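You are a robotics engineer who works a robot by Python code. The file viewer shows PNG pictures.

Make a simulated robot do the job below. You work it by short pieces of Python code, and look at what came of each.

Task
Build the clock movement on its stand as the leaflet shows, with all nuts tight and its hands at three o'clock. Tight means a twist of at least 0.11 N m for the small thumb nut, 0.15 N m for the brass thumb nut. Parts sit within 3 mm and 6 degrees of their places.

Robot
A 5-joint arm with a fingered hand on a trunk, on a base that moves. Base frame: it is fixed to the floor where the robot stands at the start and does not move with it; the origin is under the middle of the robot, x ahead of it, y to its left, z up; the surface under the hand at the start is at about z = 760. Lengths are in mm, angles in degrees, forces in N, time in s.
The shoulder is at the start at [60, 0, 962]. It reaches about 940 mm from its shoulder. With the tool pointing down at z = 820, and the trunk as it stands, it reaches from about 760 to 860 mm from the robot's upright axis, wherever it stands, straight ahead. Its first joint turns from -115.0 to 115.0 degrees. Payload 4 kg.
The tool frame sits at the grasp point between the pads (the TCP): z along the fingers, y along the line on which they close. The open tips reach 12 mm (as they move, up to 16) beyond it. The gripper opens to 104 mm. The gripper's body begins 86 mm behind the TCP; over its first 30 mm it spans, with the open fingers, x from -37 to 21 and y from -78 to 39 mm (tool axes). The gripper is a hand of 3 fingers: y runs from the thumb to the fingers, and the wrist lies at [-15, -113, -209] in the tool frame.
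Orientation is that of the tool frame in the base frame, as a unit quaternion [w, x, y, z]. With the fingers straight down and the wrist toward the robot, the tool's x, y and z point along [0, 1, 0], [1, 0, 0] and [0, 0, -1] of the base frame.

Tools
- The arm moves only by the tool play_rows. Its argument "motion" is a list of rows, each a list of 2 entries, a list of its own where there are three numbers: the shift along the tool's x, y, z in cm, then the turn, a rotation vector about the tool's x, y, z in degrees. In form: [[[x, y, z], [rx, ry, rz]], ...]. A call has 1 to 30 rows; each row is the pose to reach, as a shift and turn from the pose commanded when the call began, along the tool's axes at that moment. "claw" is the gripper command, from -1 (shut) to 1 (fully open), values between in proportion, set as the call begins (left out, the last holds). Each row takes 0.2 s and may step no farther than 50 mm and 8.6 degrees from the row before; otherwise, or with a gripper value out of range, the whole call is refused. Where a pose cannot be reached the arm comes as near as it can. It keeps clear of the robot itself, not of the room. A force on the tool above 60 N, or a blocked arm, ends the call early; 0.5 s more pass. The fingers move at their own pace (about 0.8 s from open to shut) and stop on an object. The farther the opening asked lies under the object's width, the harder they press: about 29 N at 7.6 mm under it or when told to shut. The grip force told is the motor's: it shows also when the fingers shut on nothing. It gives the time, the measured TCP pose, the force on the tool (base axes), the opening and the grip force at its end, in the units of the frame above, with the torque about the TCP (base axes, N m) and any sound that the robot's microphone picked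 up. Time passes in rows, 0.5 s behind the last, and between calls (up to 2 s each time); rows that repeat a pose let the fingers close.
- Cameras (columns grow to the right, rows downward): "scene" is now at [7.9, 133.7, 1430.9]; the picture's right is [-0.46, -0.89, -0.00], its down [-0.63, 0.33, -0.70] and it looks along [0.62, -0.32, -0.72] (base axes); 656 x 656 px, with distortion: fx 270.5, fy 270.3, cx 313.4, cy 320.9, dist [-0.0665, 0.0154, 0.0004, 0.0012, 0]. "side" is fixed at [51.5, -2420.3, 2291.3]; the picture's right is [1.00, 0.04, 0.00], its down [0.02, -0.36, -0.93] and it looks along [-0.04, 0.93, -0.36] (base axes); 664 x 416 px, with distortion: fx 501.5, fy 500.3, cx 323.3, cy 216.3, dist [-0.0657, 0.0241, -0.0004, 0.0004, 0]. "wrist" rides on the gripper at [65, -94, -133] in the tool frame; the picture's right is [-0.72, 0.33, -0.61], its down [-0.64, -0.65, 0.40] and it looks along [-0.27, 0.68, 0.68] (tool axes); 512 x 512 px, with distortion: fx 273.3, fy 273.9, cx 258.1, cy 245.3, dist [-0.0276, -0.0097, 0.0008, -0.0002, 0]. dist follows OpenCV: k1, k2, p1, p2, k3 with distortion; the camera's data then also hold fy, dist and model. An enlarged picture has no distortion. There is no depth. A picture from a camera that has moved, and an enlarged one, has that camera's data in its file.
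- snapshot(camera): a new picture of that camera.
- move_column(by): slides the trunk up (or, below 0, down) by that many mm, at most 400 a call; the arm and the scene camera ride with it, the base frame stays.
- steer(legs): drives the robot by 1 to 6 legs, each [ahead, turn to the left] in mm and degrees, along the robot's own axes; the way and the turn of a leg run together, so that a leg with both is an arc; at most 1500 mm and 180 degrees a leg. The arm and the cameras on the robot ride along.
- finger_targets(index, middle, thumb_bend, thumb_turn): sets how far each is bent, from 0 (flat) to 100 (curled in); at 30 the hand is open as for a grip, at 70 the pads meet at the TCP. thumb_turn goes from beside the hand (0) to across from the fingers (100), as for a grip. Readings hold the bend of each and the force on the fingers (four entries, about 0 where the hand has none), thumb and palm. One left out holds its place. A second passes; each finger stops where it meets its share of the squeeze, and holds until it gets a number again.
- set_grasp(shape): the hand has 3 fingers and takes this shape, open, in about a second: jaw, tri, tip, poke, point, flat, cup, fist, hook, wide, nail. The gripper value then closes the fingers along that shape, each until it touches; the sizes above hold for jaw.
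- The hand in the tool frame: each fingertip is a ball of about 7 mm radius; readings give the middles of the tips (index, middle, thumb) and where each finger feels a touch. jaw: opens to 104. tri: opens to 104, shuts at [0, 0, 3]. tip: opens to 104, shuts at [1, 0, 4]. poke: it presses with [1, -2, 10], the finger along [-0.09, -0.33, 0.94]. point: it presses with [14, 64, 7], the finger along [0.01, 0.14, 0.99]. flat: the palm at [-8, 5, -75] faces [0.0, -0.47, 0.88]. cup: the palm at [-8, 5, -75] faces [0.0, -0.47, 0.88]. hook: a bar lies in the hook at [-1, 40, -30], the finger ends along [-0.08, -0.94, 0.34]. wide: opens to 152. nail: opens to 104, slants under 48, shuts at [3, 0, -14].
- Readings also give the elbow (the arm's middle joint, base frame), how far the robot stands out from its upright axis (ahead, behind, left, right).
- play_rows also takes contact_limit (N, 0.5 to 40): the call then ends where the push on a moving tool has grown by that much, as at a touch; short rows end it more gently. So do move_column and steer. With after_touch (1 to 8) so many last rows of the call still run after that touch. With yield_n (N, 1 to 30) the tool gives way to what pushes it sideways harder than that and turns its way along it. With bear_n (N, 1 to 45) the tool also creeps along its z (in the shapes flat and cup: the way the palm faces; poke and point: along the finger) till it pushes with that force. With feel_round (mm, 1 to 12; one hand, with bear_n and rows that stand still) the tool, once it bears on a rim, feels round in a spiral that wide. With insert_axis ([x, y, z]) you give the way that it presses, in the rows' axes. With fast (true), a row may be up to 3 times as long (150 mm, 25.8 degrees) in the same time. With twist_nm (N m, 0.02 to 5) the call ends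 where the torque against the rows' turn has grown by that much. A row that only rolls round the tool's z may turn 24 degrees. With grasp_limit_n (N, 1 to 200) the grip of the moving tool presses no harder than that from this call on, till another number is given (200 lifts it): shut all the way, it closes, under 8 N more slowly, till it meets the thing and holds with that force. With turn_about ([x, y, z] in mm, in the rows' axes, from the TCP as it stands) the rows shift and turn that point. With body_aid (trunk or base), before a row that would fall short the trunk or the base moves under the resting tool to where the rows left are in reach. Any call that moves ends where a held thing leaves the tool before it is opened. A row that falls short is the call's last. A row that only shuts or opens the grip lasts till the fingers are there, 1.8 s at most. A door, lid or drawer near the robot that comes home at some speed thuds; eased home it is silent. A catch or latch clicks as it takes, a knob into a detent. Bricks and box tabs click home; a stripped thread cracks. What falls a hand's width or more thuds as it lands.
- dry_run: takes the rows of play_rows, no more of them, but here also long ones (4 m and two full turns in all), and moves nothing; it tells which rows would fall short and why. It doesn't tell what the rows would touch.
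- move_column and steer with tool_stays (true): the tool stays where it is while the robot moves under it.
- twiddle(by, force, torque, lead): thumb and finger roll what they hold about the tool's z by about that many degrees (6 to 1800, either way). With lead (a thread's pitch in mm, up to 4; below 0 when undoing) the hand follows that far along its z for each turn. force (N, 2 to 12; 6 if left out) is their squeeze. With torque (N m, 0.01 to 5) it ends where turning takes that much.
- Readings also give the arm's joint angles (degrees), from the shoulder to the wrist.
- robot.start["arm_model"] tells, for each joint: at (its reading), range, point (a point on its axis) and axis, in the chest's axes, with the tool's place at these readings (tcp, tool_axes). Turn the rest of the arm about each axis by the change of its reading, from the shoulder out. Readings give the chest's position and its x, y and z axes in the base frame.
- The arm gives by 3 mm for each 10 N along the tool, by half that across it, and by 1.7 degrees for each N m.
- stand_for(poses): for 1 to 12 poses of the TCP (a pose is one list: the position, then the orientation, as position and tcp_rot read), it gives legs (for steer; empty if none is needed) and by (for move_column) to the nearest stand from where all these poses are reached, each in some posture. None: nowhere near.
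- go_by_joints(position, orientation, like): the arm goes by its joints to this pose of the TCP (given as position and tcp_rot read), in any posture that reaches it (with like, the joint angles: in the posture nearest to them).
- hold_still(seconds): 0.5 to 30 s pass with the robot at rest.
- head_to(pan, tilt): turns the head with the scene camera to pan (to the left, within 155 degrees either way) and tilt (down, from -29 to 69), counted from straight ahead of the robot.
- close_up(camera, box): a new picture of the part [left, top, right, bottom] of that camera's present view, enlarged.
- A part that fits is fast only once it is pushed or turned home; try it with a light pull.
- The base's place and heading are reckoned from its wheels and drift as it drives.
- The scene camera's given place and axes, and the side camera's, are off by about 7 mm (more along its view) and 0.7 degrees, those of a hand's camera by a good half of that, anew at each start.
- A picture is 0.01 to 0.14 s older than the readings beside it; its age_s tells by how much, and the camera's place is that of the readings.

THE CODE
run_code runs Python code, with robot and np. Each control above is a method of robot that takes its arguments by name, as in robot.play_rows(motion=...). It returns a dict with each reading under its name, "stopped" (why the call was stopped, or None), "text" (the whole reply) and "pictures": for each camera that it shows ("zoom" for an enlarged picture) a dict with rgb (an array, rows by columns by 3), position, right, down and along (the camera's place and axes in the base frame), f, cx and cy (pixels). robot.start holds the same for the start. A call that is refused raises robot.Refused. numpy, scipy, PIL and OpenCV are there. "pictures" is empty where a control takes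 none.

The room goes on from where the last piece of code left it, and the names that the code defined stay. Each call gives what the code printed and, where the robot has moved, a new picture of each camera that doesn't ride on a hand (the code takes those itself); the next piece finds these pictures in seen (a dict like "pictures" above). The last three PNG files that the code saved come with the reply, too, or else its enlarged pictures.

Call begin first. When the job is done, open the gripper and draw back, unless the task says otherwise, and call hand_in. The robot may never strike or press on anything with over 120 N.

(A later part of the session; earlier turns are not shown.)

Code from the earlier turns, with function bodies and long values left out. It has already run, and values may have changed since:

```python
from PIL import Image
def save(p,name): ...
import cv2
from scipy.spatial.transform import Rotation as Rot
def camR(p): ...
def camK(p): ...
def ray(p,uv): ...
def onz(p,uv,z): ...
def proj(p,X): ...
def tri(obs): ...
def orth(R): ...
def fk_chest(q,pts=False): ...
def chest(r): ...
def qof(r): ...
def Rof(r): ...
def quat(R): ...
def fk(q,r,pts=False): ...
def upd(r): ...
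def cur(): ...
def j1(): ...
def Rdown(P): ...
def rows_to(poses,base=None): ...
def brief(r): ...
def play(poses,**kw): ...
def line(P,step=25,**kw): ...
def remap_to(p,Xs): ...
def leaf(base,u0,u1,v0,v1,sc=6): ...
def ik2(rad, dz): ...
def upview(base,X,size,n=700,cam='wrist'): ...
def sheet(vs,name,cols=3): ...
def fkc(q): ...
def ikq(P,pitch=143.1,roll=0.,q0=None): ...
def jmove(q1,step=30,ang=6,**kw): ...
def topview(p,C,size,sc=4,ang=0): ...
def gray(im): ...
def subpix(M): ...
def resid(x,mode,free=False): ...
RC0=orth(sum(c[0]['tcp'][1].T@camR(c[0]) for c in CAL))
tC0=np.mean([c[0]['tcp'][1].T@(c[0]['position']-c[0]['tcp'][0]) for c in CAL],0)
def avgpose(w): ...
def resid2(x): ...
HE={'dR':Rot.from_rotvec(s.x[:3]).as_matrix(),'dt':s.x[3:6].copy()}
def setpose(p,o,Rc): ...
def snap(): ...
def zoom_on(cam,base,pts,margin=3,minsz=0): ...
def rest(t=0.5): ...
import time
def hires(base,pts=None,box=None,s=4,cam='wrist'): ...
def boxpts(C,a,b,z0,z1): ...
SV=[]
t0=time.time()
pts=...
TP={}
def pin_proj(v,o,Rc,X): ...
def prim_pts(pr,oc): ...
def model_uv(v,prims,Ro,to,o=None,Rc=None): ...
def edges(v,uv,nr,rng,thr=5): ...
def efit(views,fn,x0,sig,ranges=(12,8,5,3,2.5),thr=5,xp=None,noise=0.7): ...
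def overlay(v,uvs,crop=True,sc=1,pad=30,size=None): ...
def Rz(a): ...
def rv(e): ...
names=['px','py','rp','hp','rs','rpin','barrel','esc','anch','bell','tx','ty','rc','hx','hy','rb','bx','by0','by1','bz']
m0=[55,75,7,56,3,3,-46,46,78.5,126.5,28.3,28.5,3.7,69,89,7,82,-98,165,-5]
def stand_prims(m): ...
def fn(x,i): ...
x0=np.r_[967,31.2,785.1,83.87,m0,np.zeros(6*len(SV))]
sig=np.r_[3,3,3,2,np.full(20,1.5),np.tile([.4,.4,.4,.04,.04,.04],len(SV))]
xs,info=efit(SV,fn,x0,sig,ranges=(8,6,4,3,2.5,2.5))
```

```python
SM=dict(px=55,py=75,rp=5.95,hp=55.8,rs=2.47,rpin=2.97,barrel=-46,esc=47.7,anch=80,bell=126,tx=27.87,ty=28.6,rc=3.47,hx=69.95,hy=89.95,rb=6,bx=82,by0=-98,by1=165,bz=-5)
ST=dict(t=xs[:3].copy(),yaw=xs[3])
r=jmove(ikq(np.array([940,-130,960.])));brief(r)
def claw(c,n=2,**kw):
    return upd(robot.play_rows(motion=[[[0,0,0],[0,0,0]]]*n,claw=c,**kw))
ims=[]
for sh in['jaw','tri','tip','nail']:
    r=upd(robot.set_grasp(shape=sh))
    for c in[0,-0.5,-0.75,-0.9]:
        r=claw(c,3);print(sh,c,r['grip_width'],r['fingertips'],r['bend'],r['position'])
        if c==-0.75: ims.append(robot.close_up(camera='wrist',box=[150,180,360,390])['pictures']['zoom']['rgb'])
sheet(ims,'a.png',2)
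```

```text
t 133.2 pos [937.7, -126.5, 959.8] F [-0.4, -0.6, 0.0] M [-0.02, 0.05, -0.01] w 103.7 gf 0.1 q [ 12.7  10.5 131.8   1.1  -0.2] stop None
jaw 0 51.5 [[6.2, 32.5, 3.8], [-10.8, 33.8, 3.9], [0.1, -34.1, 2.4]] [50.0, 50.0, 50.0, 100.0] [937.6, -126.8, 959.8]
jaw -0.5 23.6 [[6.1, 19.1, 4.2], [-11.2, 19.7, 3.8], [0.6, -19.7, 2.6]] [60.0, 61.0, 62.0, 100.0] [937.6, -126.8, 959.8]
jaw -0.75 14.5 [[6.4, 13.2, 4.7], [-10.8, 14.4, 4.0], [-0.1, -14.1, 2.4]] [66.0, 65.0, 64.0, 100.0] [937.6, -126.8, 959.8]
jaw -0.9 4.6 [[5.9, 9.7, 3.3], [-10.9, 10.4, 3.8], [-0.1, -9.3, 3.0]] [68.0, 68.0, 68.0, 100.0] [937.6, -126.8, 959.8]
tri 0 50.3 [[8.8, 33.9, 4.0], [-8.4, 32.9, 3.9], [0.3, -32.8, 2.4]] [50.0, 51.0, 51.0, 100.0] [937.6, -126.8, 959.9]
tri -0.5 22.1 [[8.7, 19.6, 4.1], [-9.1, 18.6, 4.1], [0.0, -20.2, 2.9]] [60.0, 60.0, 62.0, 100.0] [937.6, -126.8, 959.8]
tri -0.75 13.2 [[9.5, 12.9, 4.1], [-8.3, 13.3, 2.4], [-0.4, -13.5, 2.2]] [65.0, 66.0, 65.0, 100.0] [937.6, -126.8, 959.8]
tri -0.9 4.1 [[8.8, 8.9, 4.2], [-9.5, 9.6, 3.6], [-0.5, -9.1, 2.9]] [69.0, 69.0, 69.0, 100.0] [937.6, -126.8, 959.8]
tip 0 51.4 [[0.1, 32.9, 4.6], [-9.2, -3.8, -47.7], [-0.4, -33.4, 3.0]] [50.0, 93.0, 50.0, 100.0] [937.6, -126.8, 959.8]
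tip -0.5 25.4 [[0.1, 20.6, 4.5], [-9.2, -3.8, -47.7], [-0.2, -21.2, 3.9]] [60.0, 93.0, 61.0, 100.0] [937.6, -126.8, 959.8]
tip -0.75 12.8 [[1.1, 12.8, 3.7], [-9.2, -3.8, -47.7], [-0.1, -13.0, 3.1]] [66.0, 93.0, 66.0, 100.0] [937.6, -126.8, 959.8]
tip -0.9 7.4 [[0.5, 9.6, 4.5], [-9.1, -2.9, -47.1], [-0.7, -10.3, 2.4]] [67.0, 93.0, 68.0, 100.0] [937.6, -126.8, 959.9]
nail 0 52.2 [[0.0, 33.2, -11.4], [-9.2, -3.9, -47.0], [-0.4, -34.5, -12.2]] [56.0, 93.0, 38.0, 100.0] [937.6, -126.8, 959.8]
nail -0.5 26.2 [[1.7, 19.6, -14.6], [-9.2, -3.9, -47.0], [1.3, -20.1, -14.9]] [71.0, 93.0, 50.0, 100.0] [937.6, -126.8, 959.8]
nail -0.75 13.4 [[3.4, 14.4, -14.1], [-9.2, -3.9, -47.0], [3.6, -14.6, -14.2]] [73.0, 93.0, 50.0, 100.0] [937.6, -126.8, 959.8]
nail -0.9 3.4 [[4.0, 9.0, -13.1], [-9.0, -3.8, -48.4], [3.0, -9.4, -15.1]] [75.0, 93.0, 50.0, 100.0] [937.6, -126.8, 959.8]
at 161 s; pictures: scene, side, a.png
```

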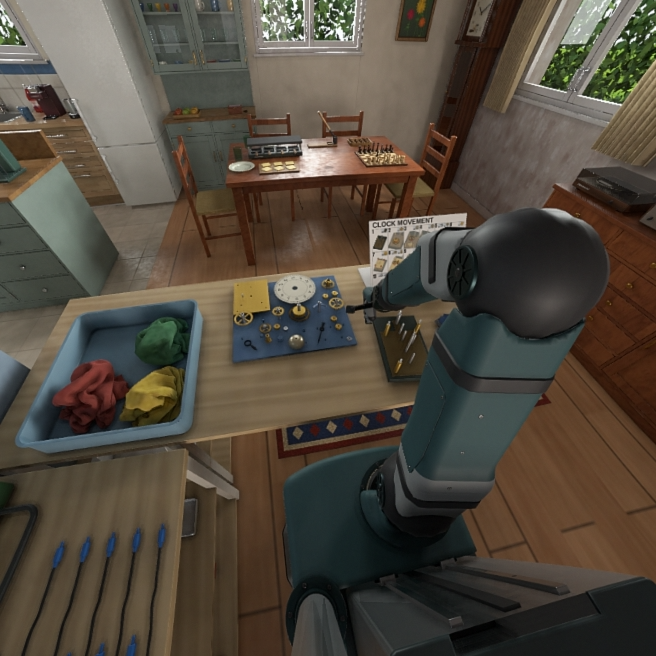

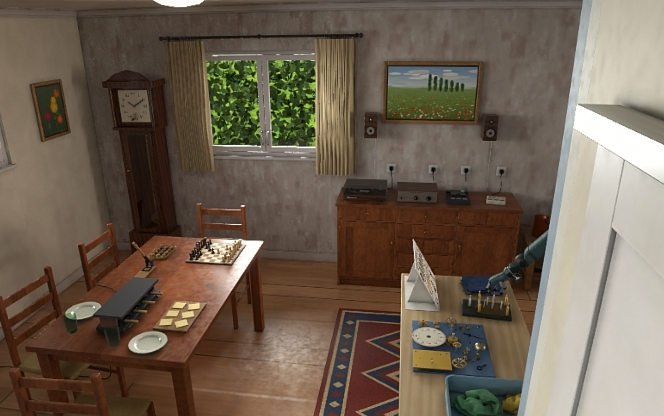

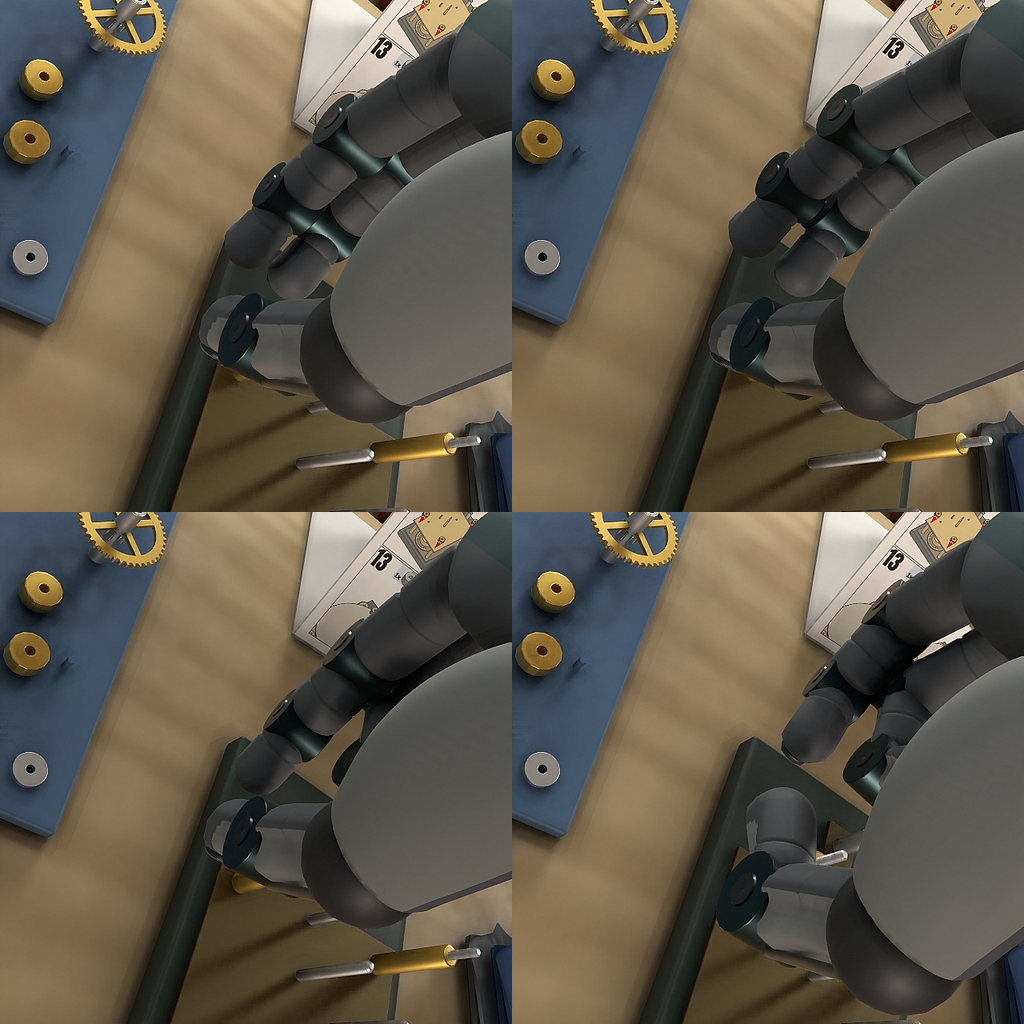

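```python
r=upd(robot.set_grasp(shape='tri')); r=claw(-0.5)
MV=[]
for P,pitch,roll in [([800,-170,930],150,0),([760,-330,930],155,0),([840,-130,880],120,0),([830,-330,880],120,0)]:
    try: q=ikq(np.array(P,float),pitch,roll)
    except AssertionError as e: print('skip',e);continue
    r=jmove(q); r=rest(); w=snap(); MV.append(hires(w,box=[0,0,330,490],s=3)); print(r['position'],qof(r),MV[-1]['rgb'].shape)
save(MV[0],'a.png');save(MV[1],'b.png');save(MV[2],'c.png')
```

```text
[802.2, -172.2, 930.1] [  5.6  32.6 100.5  16.5   0.1] (1628, 1086, 3)
[761.6, -328.2, 929.4] [-8.8 42.6 81.3 31.3  0. ] (1628, 1086, 3)
[837.5, -131.6, 882.6] [ 10.   35.4 126.9 -42.2   0.2] (1628, 1086, 3)
[830.5, -331.0, 880.0] [-10.2  36.7 124.2 -40.9   0. ] (1628, 1086, 3)
at 173 s; pictures: scene, side, a.png, b.png, c.png
```

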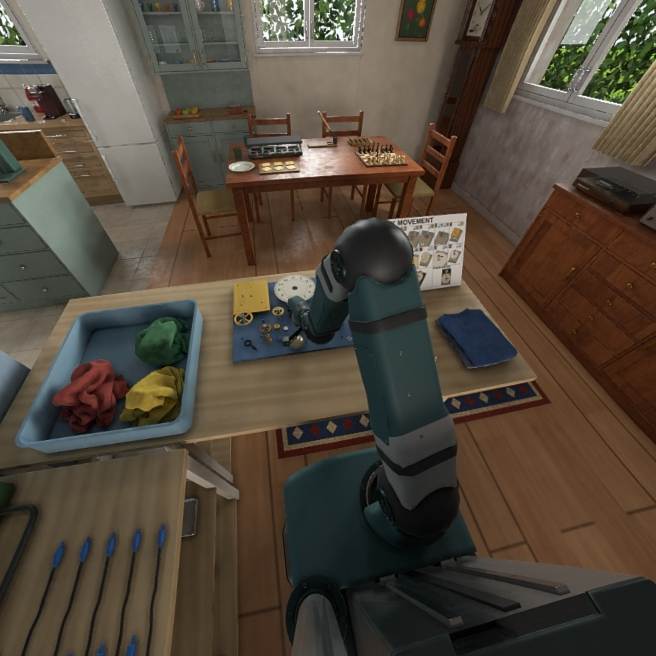

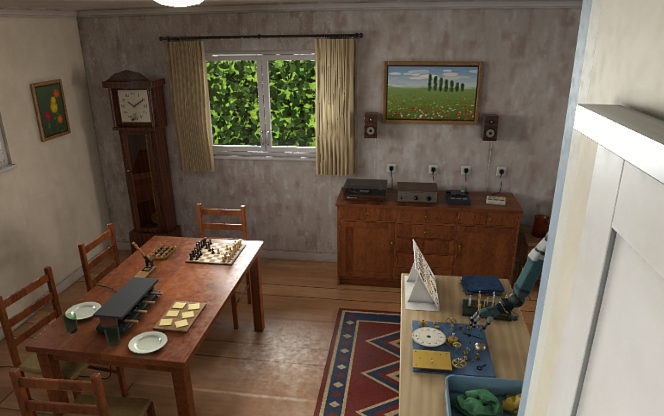

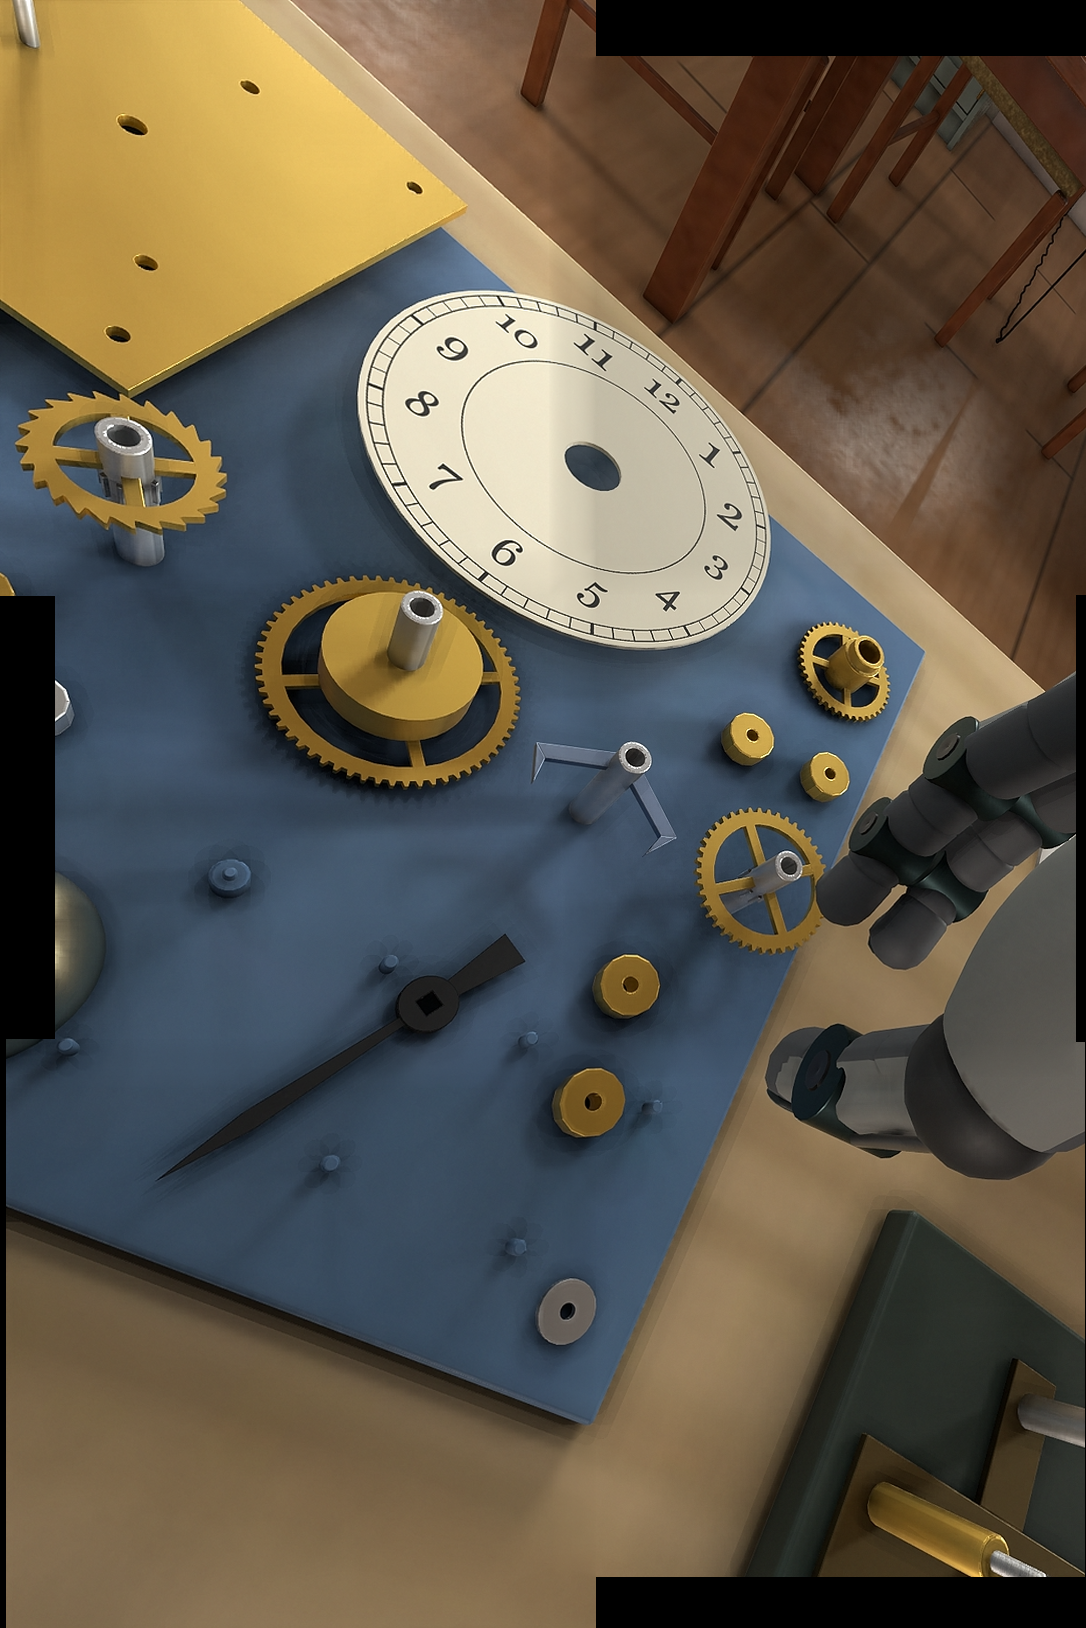

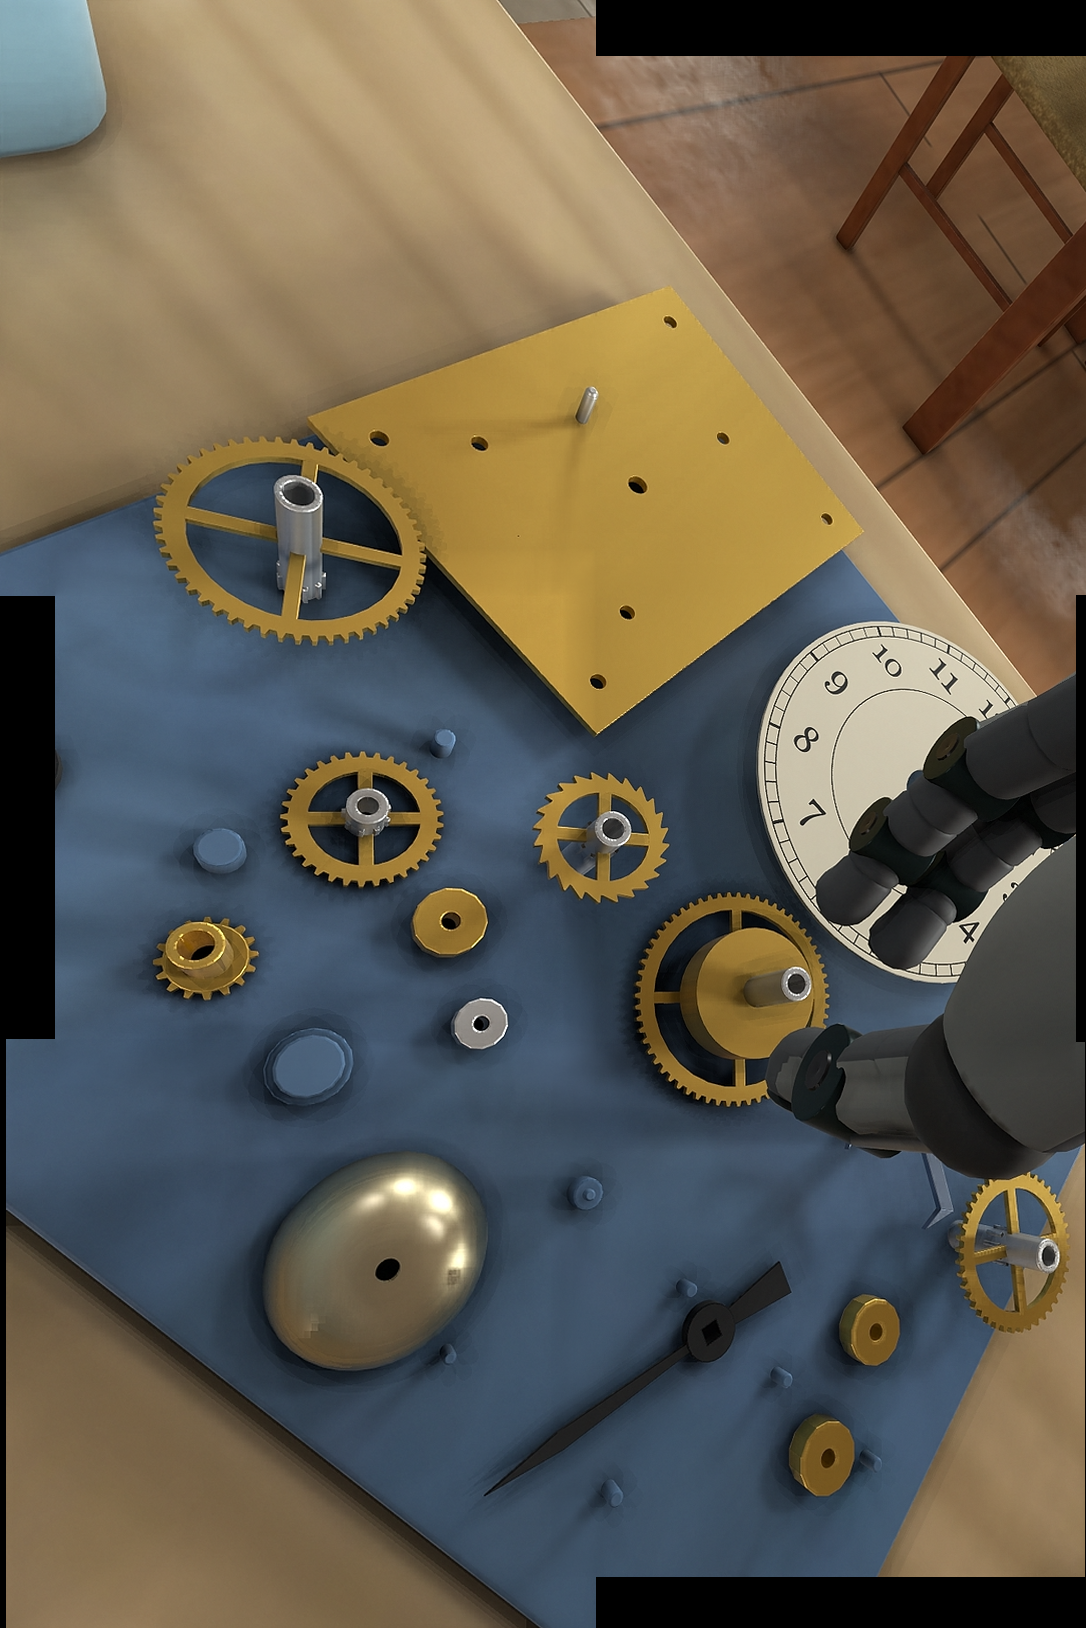

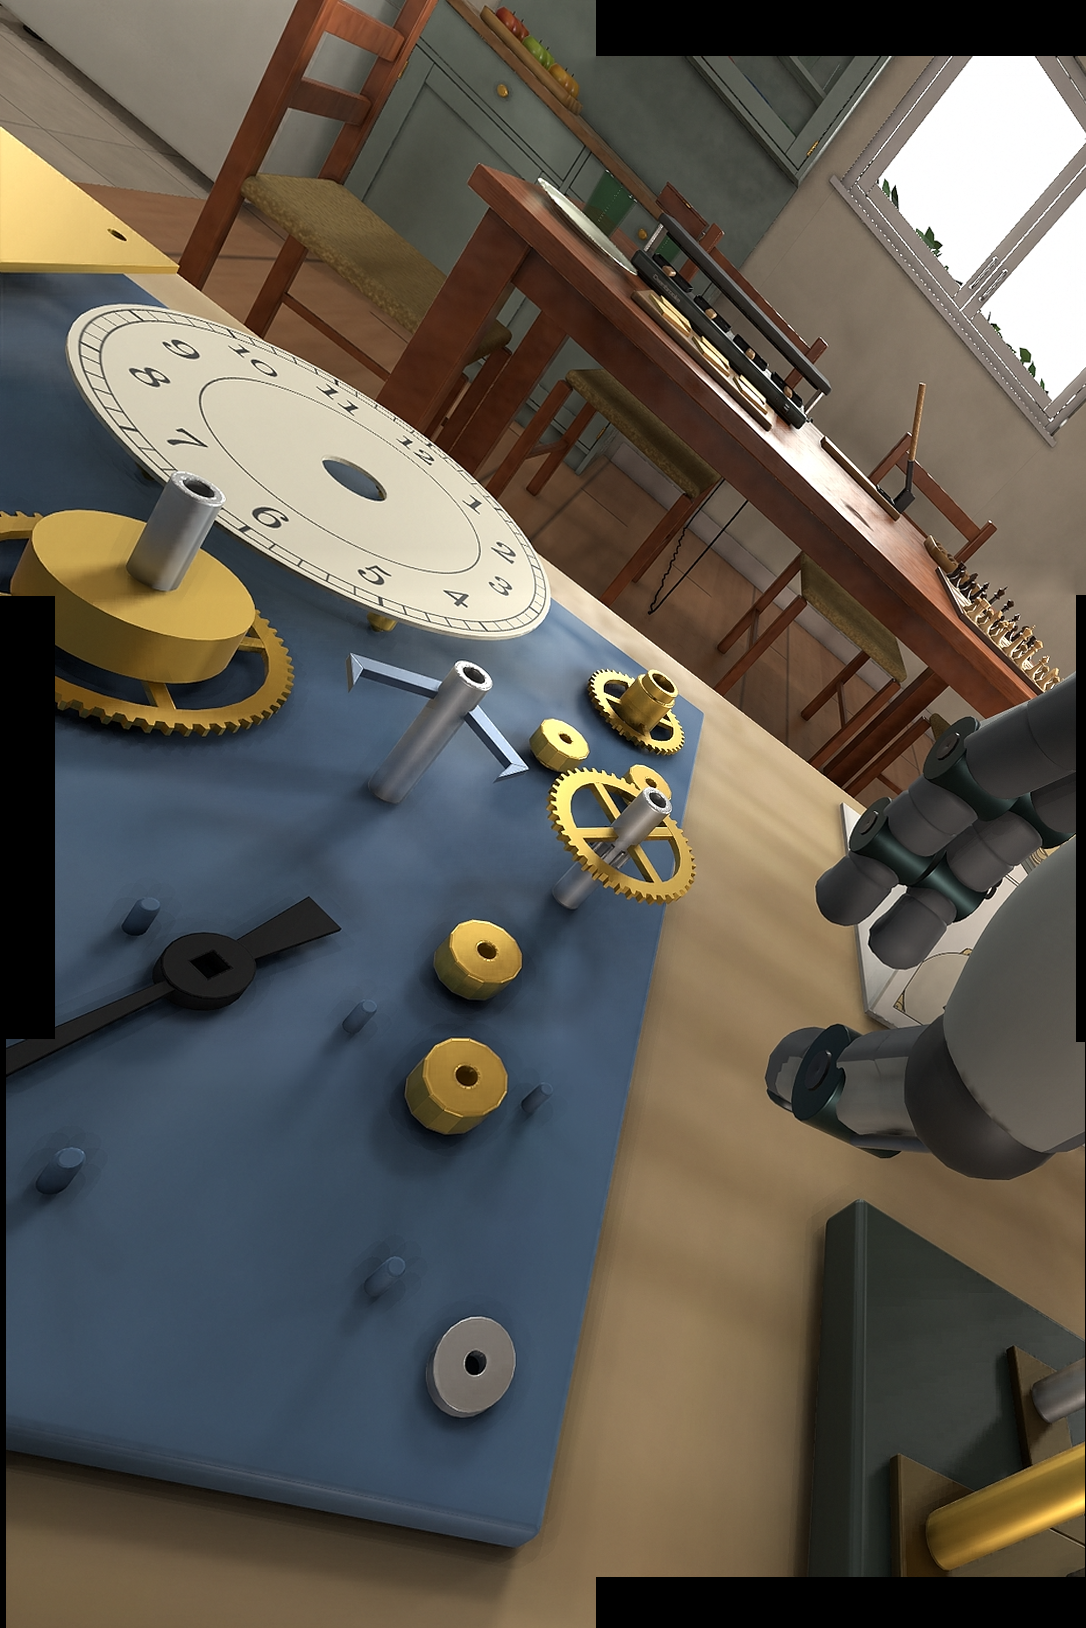

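```python
pts={'barrel':{0:(422,607),1:(797,984),2:(199,488)},'anchor':{0:(635,758),2:(474,677)},'third':{0:(789,865),1:(1049,1256),2:(659,801)},'escape':{0:(124,436),1:(613,828)},
'hourw':{0:(869,653),2:(660,683)},'n1':{0:(752,735),2:(567,738)},'n2':{0:(830,773),2:(651,783)},'n3':{0:(631,984),1:(876,1331),2:(486,949)},'n4':{0:(594,1101),1:(828,1458),2:(467,1076)},
'washer':{0:(568,1311),2:(475,1362)},'minhand':{0:(429,1002),1:(712,1332),2:(212,963)},'pNR':{0:(117,333),1:(598,681)},'pFR':{0:(414,187),1:(826,519)},'pC':{0:(132,125),1:(637,485)},
'aL':{0:(537,743),2:(351,654)},'aR':{0:(676,839),2:(528,769)},'matc':{0:(594,1421),2:(528,1535)},'mtip':{0:(160,1178),1:(485,1495)}}
MP={}
for k,v in pts.items():
    MP[k],e=tri([(MV[i],uv) for i,uv in v.items()]); print(k,MP[k],e)
save(MV[3],'a.png')
```

```text
barrel [ 725.15 -304.77  822.26] [0.19, 0.18, 0.25]
anchor [ 724.9  -226.71  822.16] [0.13, 0.13]
third [ 723.44 -159.87  821.82] [0.31, 0.27, 0.56]
escape [ 735.26 -384.84  820.86] [0.02, 0.02]
hourw [ 579.46 -161.46  793.15] [0.78, 0.78]
n1 [ 655.71 -187.68  782.09] [0.33, 0.33]
n2 [ 644.64 -147.16  780.91] [0.1, 0.1]
n3 [ 777.05 -180.29  780.33] [0.48, 0.36, 0.31]
n4 [ 817.36 -171.31  779.76] [0.17, 0.34, 0.3]
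washer [ 873.3  -144.26  772.08] [0.03, 0.03]
minhand [ 813.52 -232.43  773.49] [0.23, 0.22, 0.39]
pNR [ 686.21 -430.05  786.02] [0.0, 0.0]
pFR [ 536.11 -431.63  785.3 ] [0.22, 0.22]
pC [ 611.62 -485.74  785.35] [0.1, 0.1]
aL [ 736.35 -254.43  812.74] [0.05, 0.05]
aR [ 736.59 -199.11  813.12] [0.07, 0.07]
matc [ 896.43 -118.56  764.01] [0.91, 0.91]
mtip [ 882.87 -261.6   770.57] [0.41, 0.41]
at 173 s; pictures: a.png
```

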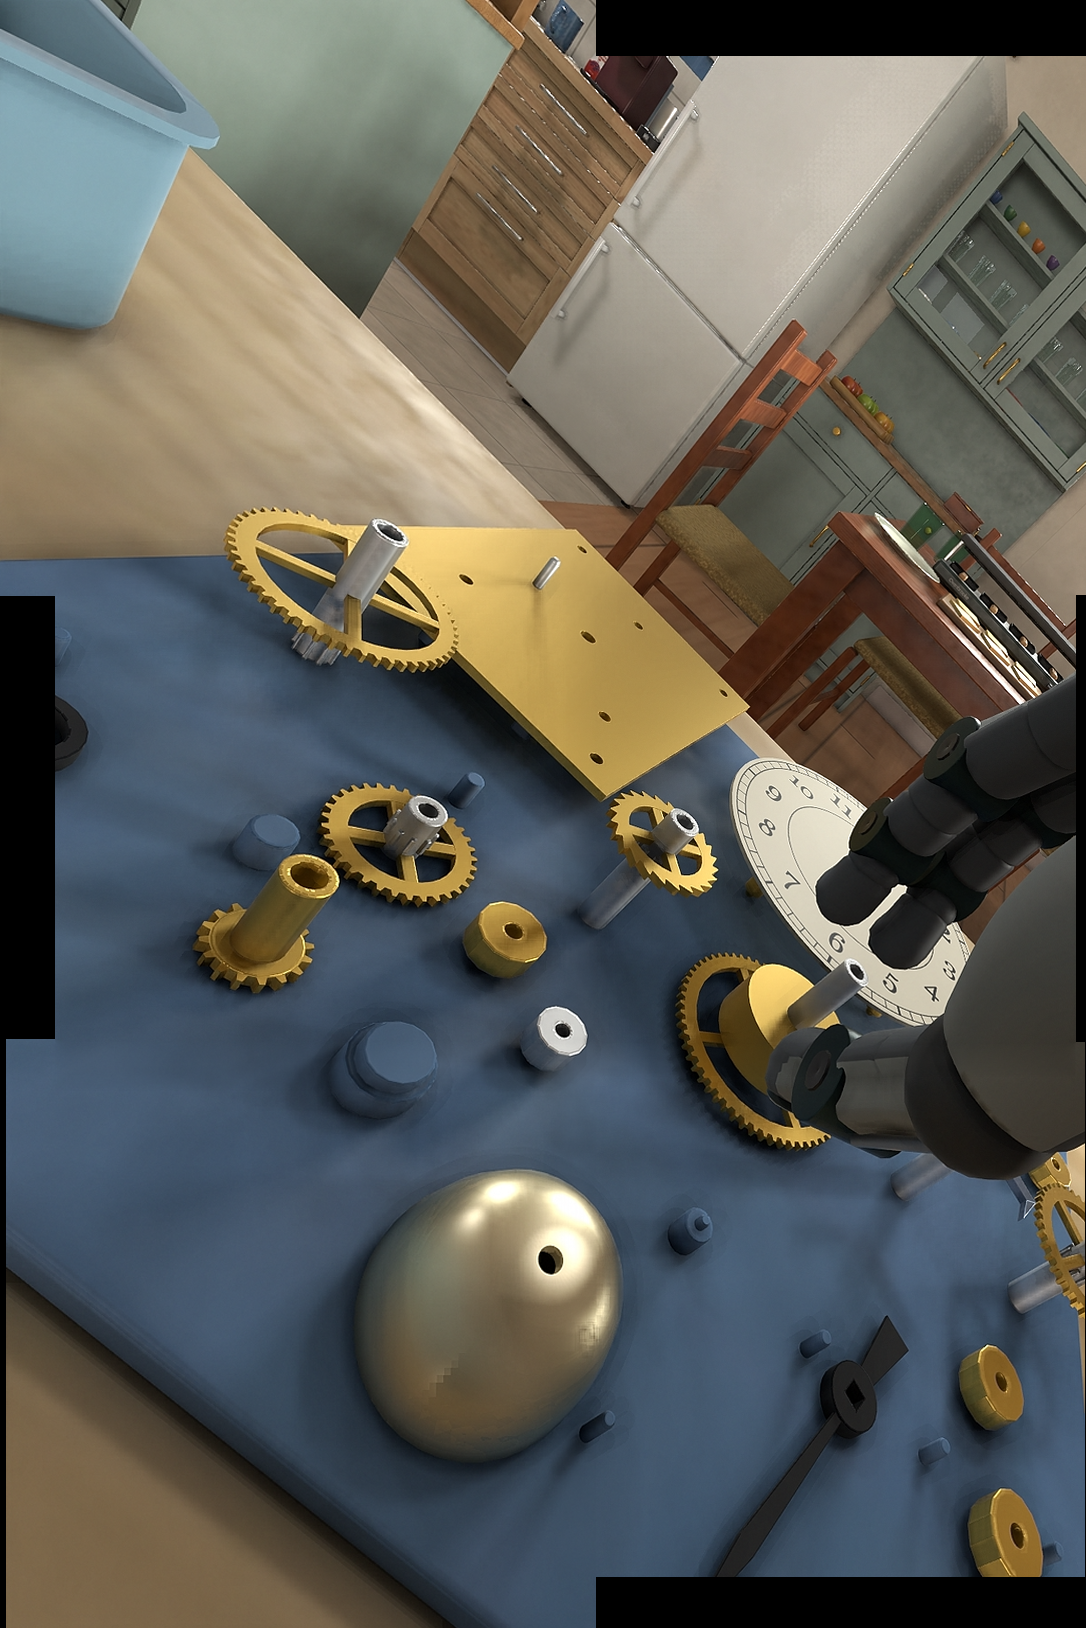

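```python
pts={'centre':{1:(299,494),3:(391,535)},'minw':{1:(368,805),3:(427,811)},'cannon':{1:(193,943),3:(309,876)},'n5':{1:(451,920),3:(513,931)},'snut':{1:(482,1023),3:(564,1030)},'bell':{1:(387,1268),3:(550,1259)},
'escape2':{0:(124,436),1:(613,828),3:(684,822)},'pcNR':{0:(130,389),1:(597,731),3:(603,795)},'pcFR':{0:(467,208),1:(864,530),3:(749,706)},'stud':{1:(594,390),3:(556,560)}}
for k,v in pts.items():
    MP[k],e=tri([(MV[i],uv) for i,uv in v.items()]); print(k,MP[k],e)
def wheel_prims(m):
    rt,rh,zw,ri=m[:4]
    return [('circ',0,0,0,rt,20),('circ',0,0,0,rh,14),('cyl',0,0,rt,zw+2,-1.5,8),('circ',0,0,zw,ri,48)]
WM={};ims=[]
for k,vs,m in[('barrel',[0,1,2],[6,3.3,-29,24]),('centre',[1,3],[6,3.9,-26,28.5]),('third',[0,1,2],[6,3.3,-18,21.5]),('escape',[0,1,3],[6,3.3,-9,14.5]),('minw',[1,3],[5.5,3,-13,15]),('cannon',[1,3],[6,3.9,-26,9])]:
    V=[MV[i] for i in vs]
    def fn(x,i):
        v=V[i];e=x[7+3*i:10+3*i]
        return model_uv(v,wheel_prims(x[3:7]),np.eye(3),x[:3],v['position']+e)
    x,info=efit(V,fn,np.r_[MP[k],m,np.zeros(3*len(V))],np.r_[1,1,1,.3,.3,3,2,np.full(3*len(V),.4)],ranges=(10,8,6,4,3,2.5))
    WM[k]=x[3:7];MP[k]=x[:3];print(k,x[:3],x[3:7],info['inl'],info['med'])
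    ims.append(overlay(V[-1],fn(x,len(V)-1)[0],size=500,pad=50))
sheet(ims,'a.png')
```

```text
centre [ 737.14 -513.89  822.05] [0.03, 0.03]
minw [ 775.44 -439.19  786.26] [0.41, 0.41]
cannon [ 832.92 -431.85  799.24] [0.02, 0.02]
n5 [ 780.87 -396.17  780.71] [0.42, 0.42]
snut [ 796.09 -364.93  781.31] [0.34, 0.34]
bell [ 857.27 -333.83  792.58] [0.23, 0.23]
escape2 [ 735.48 -385.03  821.65] [0.56, 0.21, 0.75]
pcNR [ 699.29 -416.2   784.43] [0.55, 0.44, 0.96]
pcFR [ 520.32 -417.26  784.87] [1.35, 0.41, 1.19]
stud [ 611.38 -519.1   802.32] [0.49, 0.49]
barrel [ 725.12 -304.94  822.2 ] [  5.75   3.39 -30.97  23.89] 0.92 0.11
centre [ 737.16 -514.45  821.92] [  5.78   3.85 -25.5   27.08] 0.7 0.32
third [ 723.63 -160.3   821.88] [  5.78   3.37 -16.94  21.84] 0.9 0.1
escape [ 735.48 -385.05  821.75] [ 5.77  3.39 -9.92 14.9 ] 0.93 0.12
minw [ 775.61 -439.09  786.78] [  5.73   2.89 -14.43  15.8 ] 0.89 0.1
cannon [ 832.9  -431.55  799.43] [  6.13   3.88 -26.52   9.87] 0.84 0.2
at 173 s; pictures: a.png
```

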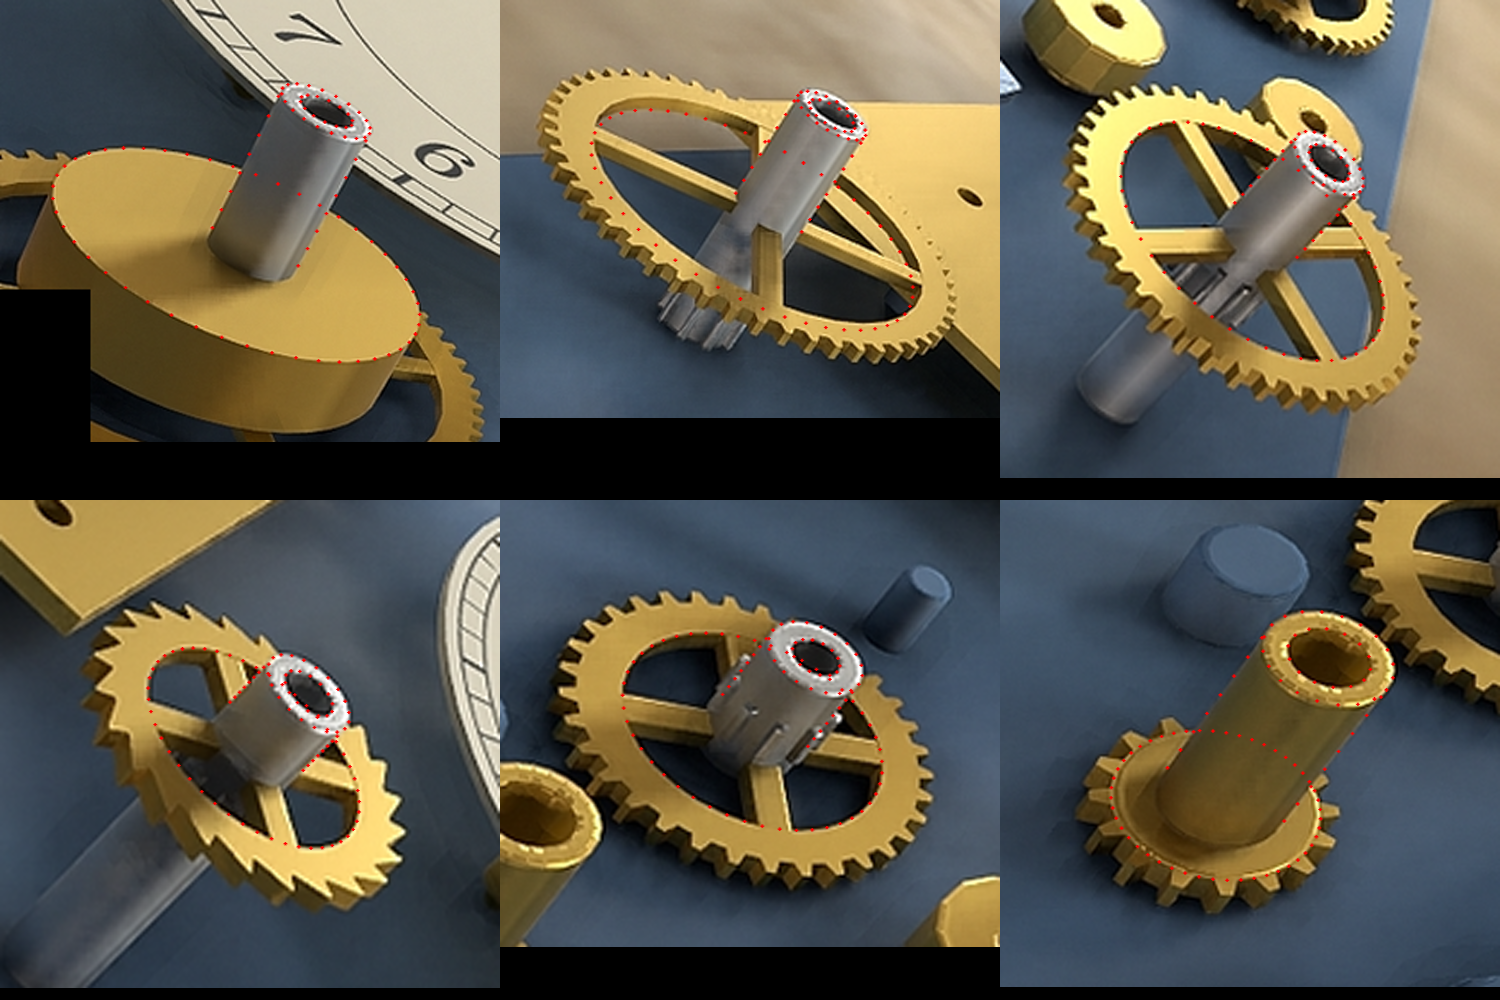

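```python
V=[MV[1],MV[3]]
def fn(x,i):
    v=V[i];return model_uv(v,wheel_prims(x[3:7]),np.eye(3),x[:3],v['position']+x[7+3*i:10+3*i])
x,info=efit(V,fn,np.r_[MP['centre'],5.78,3.85,-23,28,np.zeros(6)],np.r_[1,1,1,.3,.3,3,2,np.full(6,.4)],ranges=(10,8,6,4,3,2.5));print(x[:7],info['inl']);WM['centre']=x[3:7];MP['centre']=x[:3]
RCt=RC0@HE['dR'];tCt=tC0+RC0@HE['dt']
def tool_of(v):
    R=camR(v)@RCt.T;return v['position']-R@tCt,R
def tilt(R): return np.degrees([R[0,2],R[1,2]])*(1 if R[2,2]>0 else -1)
def goto(P,step=25,it=1,**kw):
    r=line(P,step,**kw)
    for k in range(it):
        if r['stopped']: break
        p,R=cur()
        if np.linalg.norm(p-P)>1.5 or np.abs(tilt(R)).max()>0.3: r=line(P,step,**kw)
    return r
def rel(d,step=10,keep=True,**kw):
    """shift by d (base axes); the yaw follows the arm's plane"""
    d=np.array(d,float);p,R=cur();n=max(1,int(np.ceil(np.linalg.norm(d)/step)));R0=Rdown(p)
    return play([(p+d*(i+1)/n,Rdown(p+d*(i+1)/n)@R0.T@R) for i in range(n)],**kw)
def locate(v,prims,t0,R0=np.eye(3),sig=(3,3,.7),tl=0.05,yw=1e-3,ranges=(20,14,9,6,4,3,2.5),**kw):
    def fn(x,i): return model_uv(v,prims,rv(x[3:])@R0,x[:3])
    x,info=efit([v],fn,np.r_[t0,0,0,0],np.r_[sig,tl,tl,yw],ranges=ranges,**kw)
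    info['uv']=fn(x,0)[0];return x[:3],rv(x[3:])@R0,info
r=jmove(ikq(np.array([780,-305,900.])))
r=goto(MP['barrel']+[0,0,25]);brief(r);r=rest()
w=snap();v=hires(w,boxpts(MP['barrel'],30,30,780,825),s=4)
t,Ro,info=locate(v,wheel_prims(WM['barrel']),MP['barrel']);p,R=tool_of(v)
print(t,info['inl'],info['med'],'in tool',R.T@(t-p),'tilt',tilt(R))
Image.fromarray(overlay(v,info['uv'],pad=150)).save('a.png')
```

```text
[ 737.21 -514.41  822.5     5.76    3.86  -23.78   27.69] 0.91
t 176.0 pos [724.0, -307.1, 846.0] F [0.9, 0.9, -0.3] M [-0.02, 0.02, 0.0] w 25.3 gf 0.1 q [-6.6 50.6 86.1  5.7  0.2] stop None
[ 724.18 -305.46  821.46] 0.74 0.15 in tool [-2.55 -0.59 24.17] tilt [0.46 0.27]
at 177 s; pictures: scene, side, a.png
```

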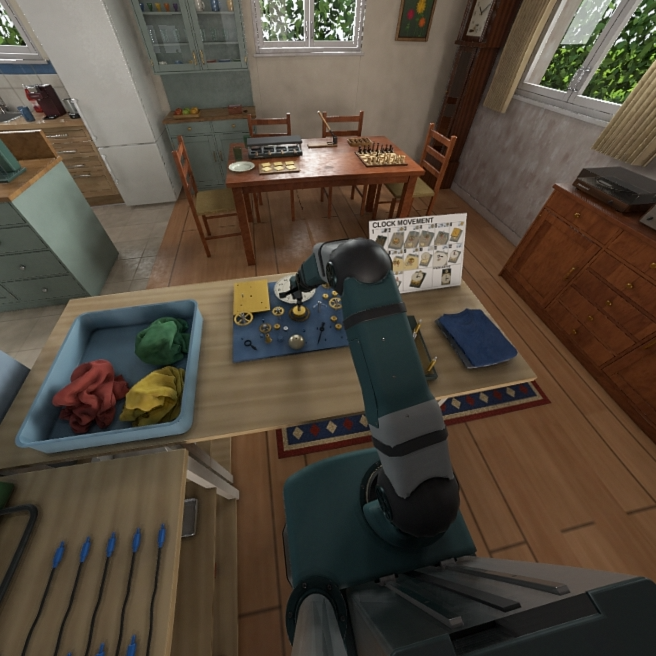

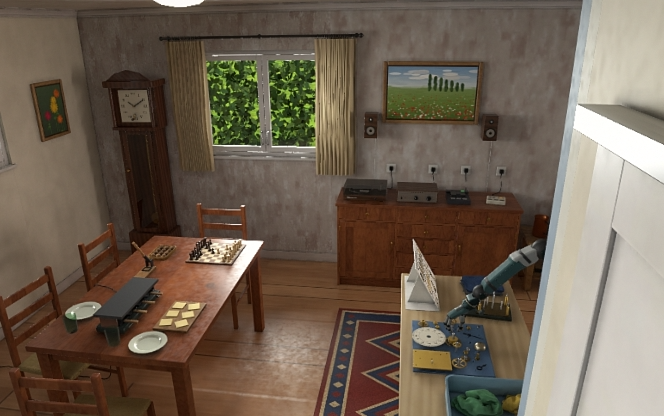

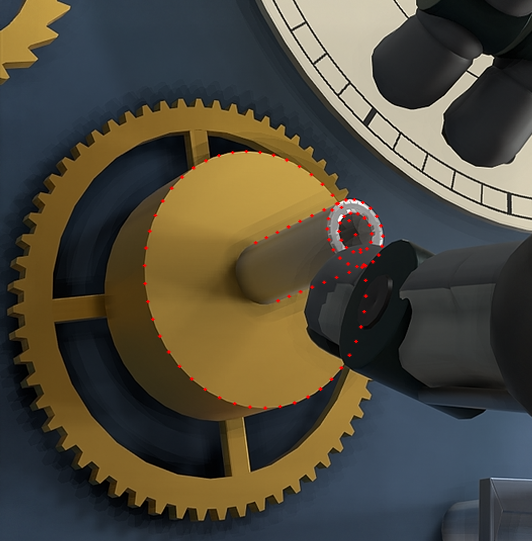

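```python
def meas(key,t0,a=27,z0=-33,s=4,**kw):
    w=snap();v=zoom_on('wrist',w,boxpts(t0,a*.8,a*.8,t0[2]+z0,t0[2]+2),minsz=86);v['tcp']=w['tcp']
    t,Ro,info=locate(v,wheel_prims(WM[key]),t0,**kw);p,R=tool_of(v);return t,p,R,info,v
t,p,R,info,v=meas('barrel',MP['barrel']);prev=p-t;print(prev)
for d in[(0,2,0),(0,.5,0),(0,.5,0),(0,-.5,0),(0,-.5,0),(0,-1,0),(1,0,0),(.5,0,0),(-.5,0,0),(-1,0,0),(0,0,-5),(0,0,-1),(0,0,1),(0,0,5)]:
    r=rel(d);t,p,R,info,v=meas('barrel',MP['barrel'],sig=(3,3,3));print(d,'moved',p-t-prev,'rel',p-t,'tilt',tilt(R),info['inl'],r['position'],qof(r));prev=p-t
```

```text
[-0.08 -2.51 24.2 ]
(0, 2, 0) moved [-0.67  1.34  0.89] rel [-0.75 -1.17 25.09] tilt [0.5  0.36] 0.78 [724.0, -306.1, 847.3] [-6.4 50.6 86.1  5.9  0.5]
(0, 0.5, 0) moved [ 0.06  1.17 -0.56] rel [-0.7  -0.   24.54] tilt [0.47 0.33] 0.81 [723.3, -304.0, 846.2] [-6.3 50.7 86.1  5.7  0.4]
(0, 0.5, 0) moved [ 0.15  0.39 -0.54] rel [-0.54  0.39 23.99] tilt [0.51 0.28] 0.83 [723.4, -304.0, 846.1] [-6.3 50.7 86.1  5.7  0.4]
(0, -0.5, 0) moved [ 0.02 -0.   -0.  ] rel [-0.52  0.39 23.99] tilt [0.51 0.28] 0.85 [723.4, -304.0, 846.1] [-6.3 50.7 86.1  5.7  0.4]
(0, -0.5, 0) moved [-0.76 -0.35  0.02] rel [-1.27  0.04 24.01] tilt [0.45 0.38] 0.81 [722.2, -305.5, 846.3] [-6.3 50.8 85.8  5.9  0.5]
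(0, -1, 0) moved [ 0.4  -1.16 -0.35] rel [-0.87 -1.12 23.66] tilt [0.45 0.42] 0.78 [724.3, -305.6, 845.5] [-6.5 50.8 86.   5.8  0.5]
(1, 0, 0) moved [ 0.36 -0.56 -0.43] rel [-0.52 -1.68 23.23] tilt [0.47 0.36] 0.79 [724.6, -306.0, 844.7] [-6.5 50.8 86.2  5.5  0.6]
(0.5, 0, 0) moved [ 0.92 -0.27 -0.72] rel [ 0.41 -1.94 22.51] tilt [0.43 0.37] 0.78 [725.8, -307.8, 844.2] [-6.5 50.7 86.4  5.4  0.6]
(-0.5, 0, 0) moved [ 0.36 -0.2   0.06] rel [ 0.76 -2.14 22.56] tilt [0.38 0.41] 0.78 [725.9, -307.8, 844.2] [-6.5 50.7 86.4  5.4  0.6]
(-1, 0, 0) moved [-0.99  0.48  0.65] rel [-0.23 -1.66 23.21] tilt [0.46 0.3 ] 0.78 [724.4, -305.7, 845.0] [-6.4 50.8 86.   5.7  0.5]
(0, 0, -5) moved [-0.5   0.42 -4.42] rel [-0.73 -1.24 18.79] tilt [0.48 0.35] 0.78 [724.7, -306.3, 841.2] [-6.4 51.3 85.9  5.3  0.5]
(0, 0, -1) moved [-0.01 -0.12 -1.74] rel [-0.74 -1.36 17.05] tilt [0.44 0.34] 0.73 [723.5, -305.7, 837.7] [-6.4 51.6 85.8  5.1  0.5]
(0, 0, 1) moved [-0.21 -0.11  0.39] rel [-0.95 -1.47 17.44] tilt [0.44 0.39] 0.77 [722.7, -307.6, 839.9] [-6.4 51.5 85.8  5.2  0.5]
(0, 0, 5) moved [-0.19 -0.1   4.29] rel [-1.14 -1.57 21.73] tilt [0.45 0.39] 0.74 [724.3, -306.2, 845.6] [-6.5 50.9 85.9  5.7  0.5]
at 183 s; pictures: scene, side, 320_zoom.png, 323_zoom.png, 326_zoom.png
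```

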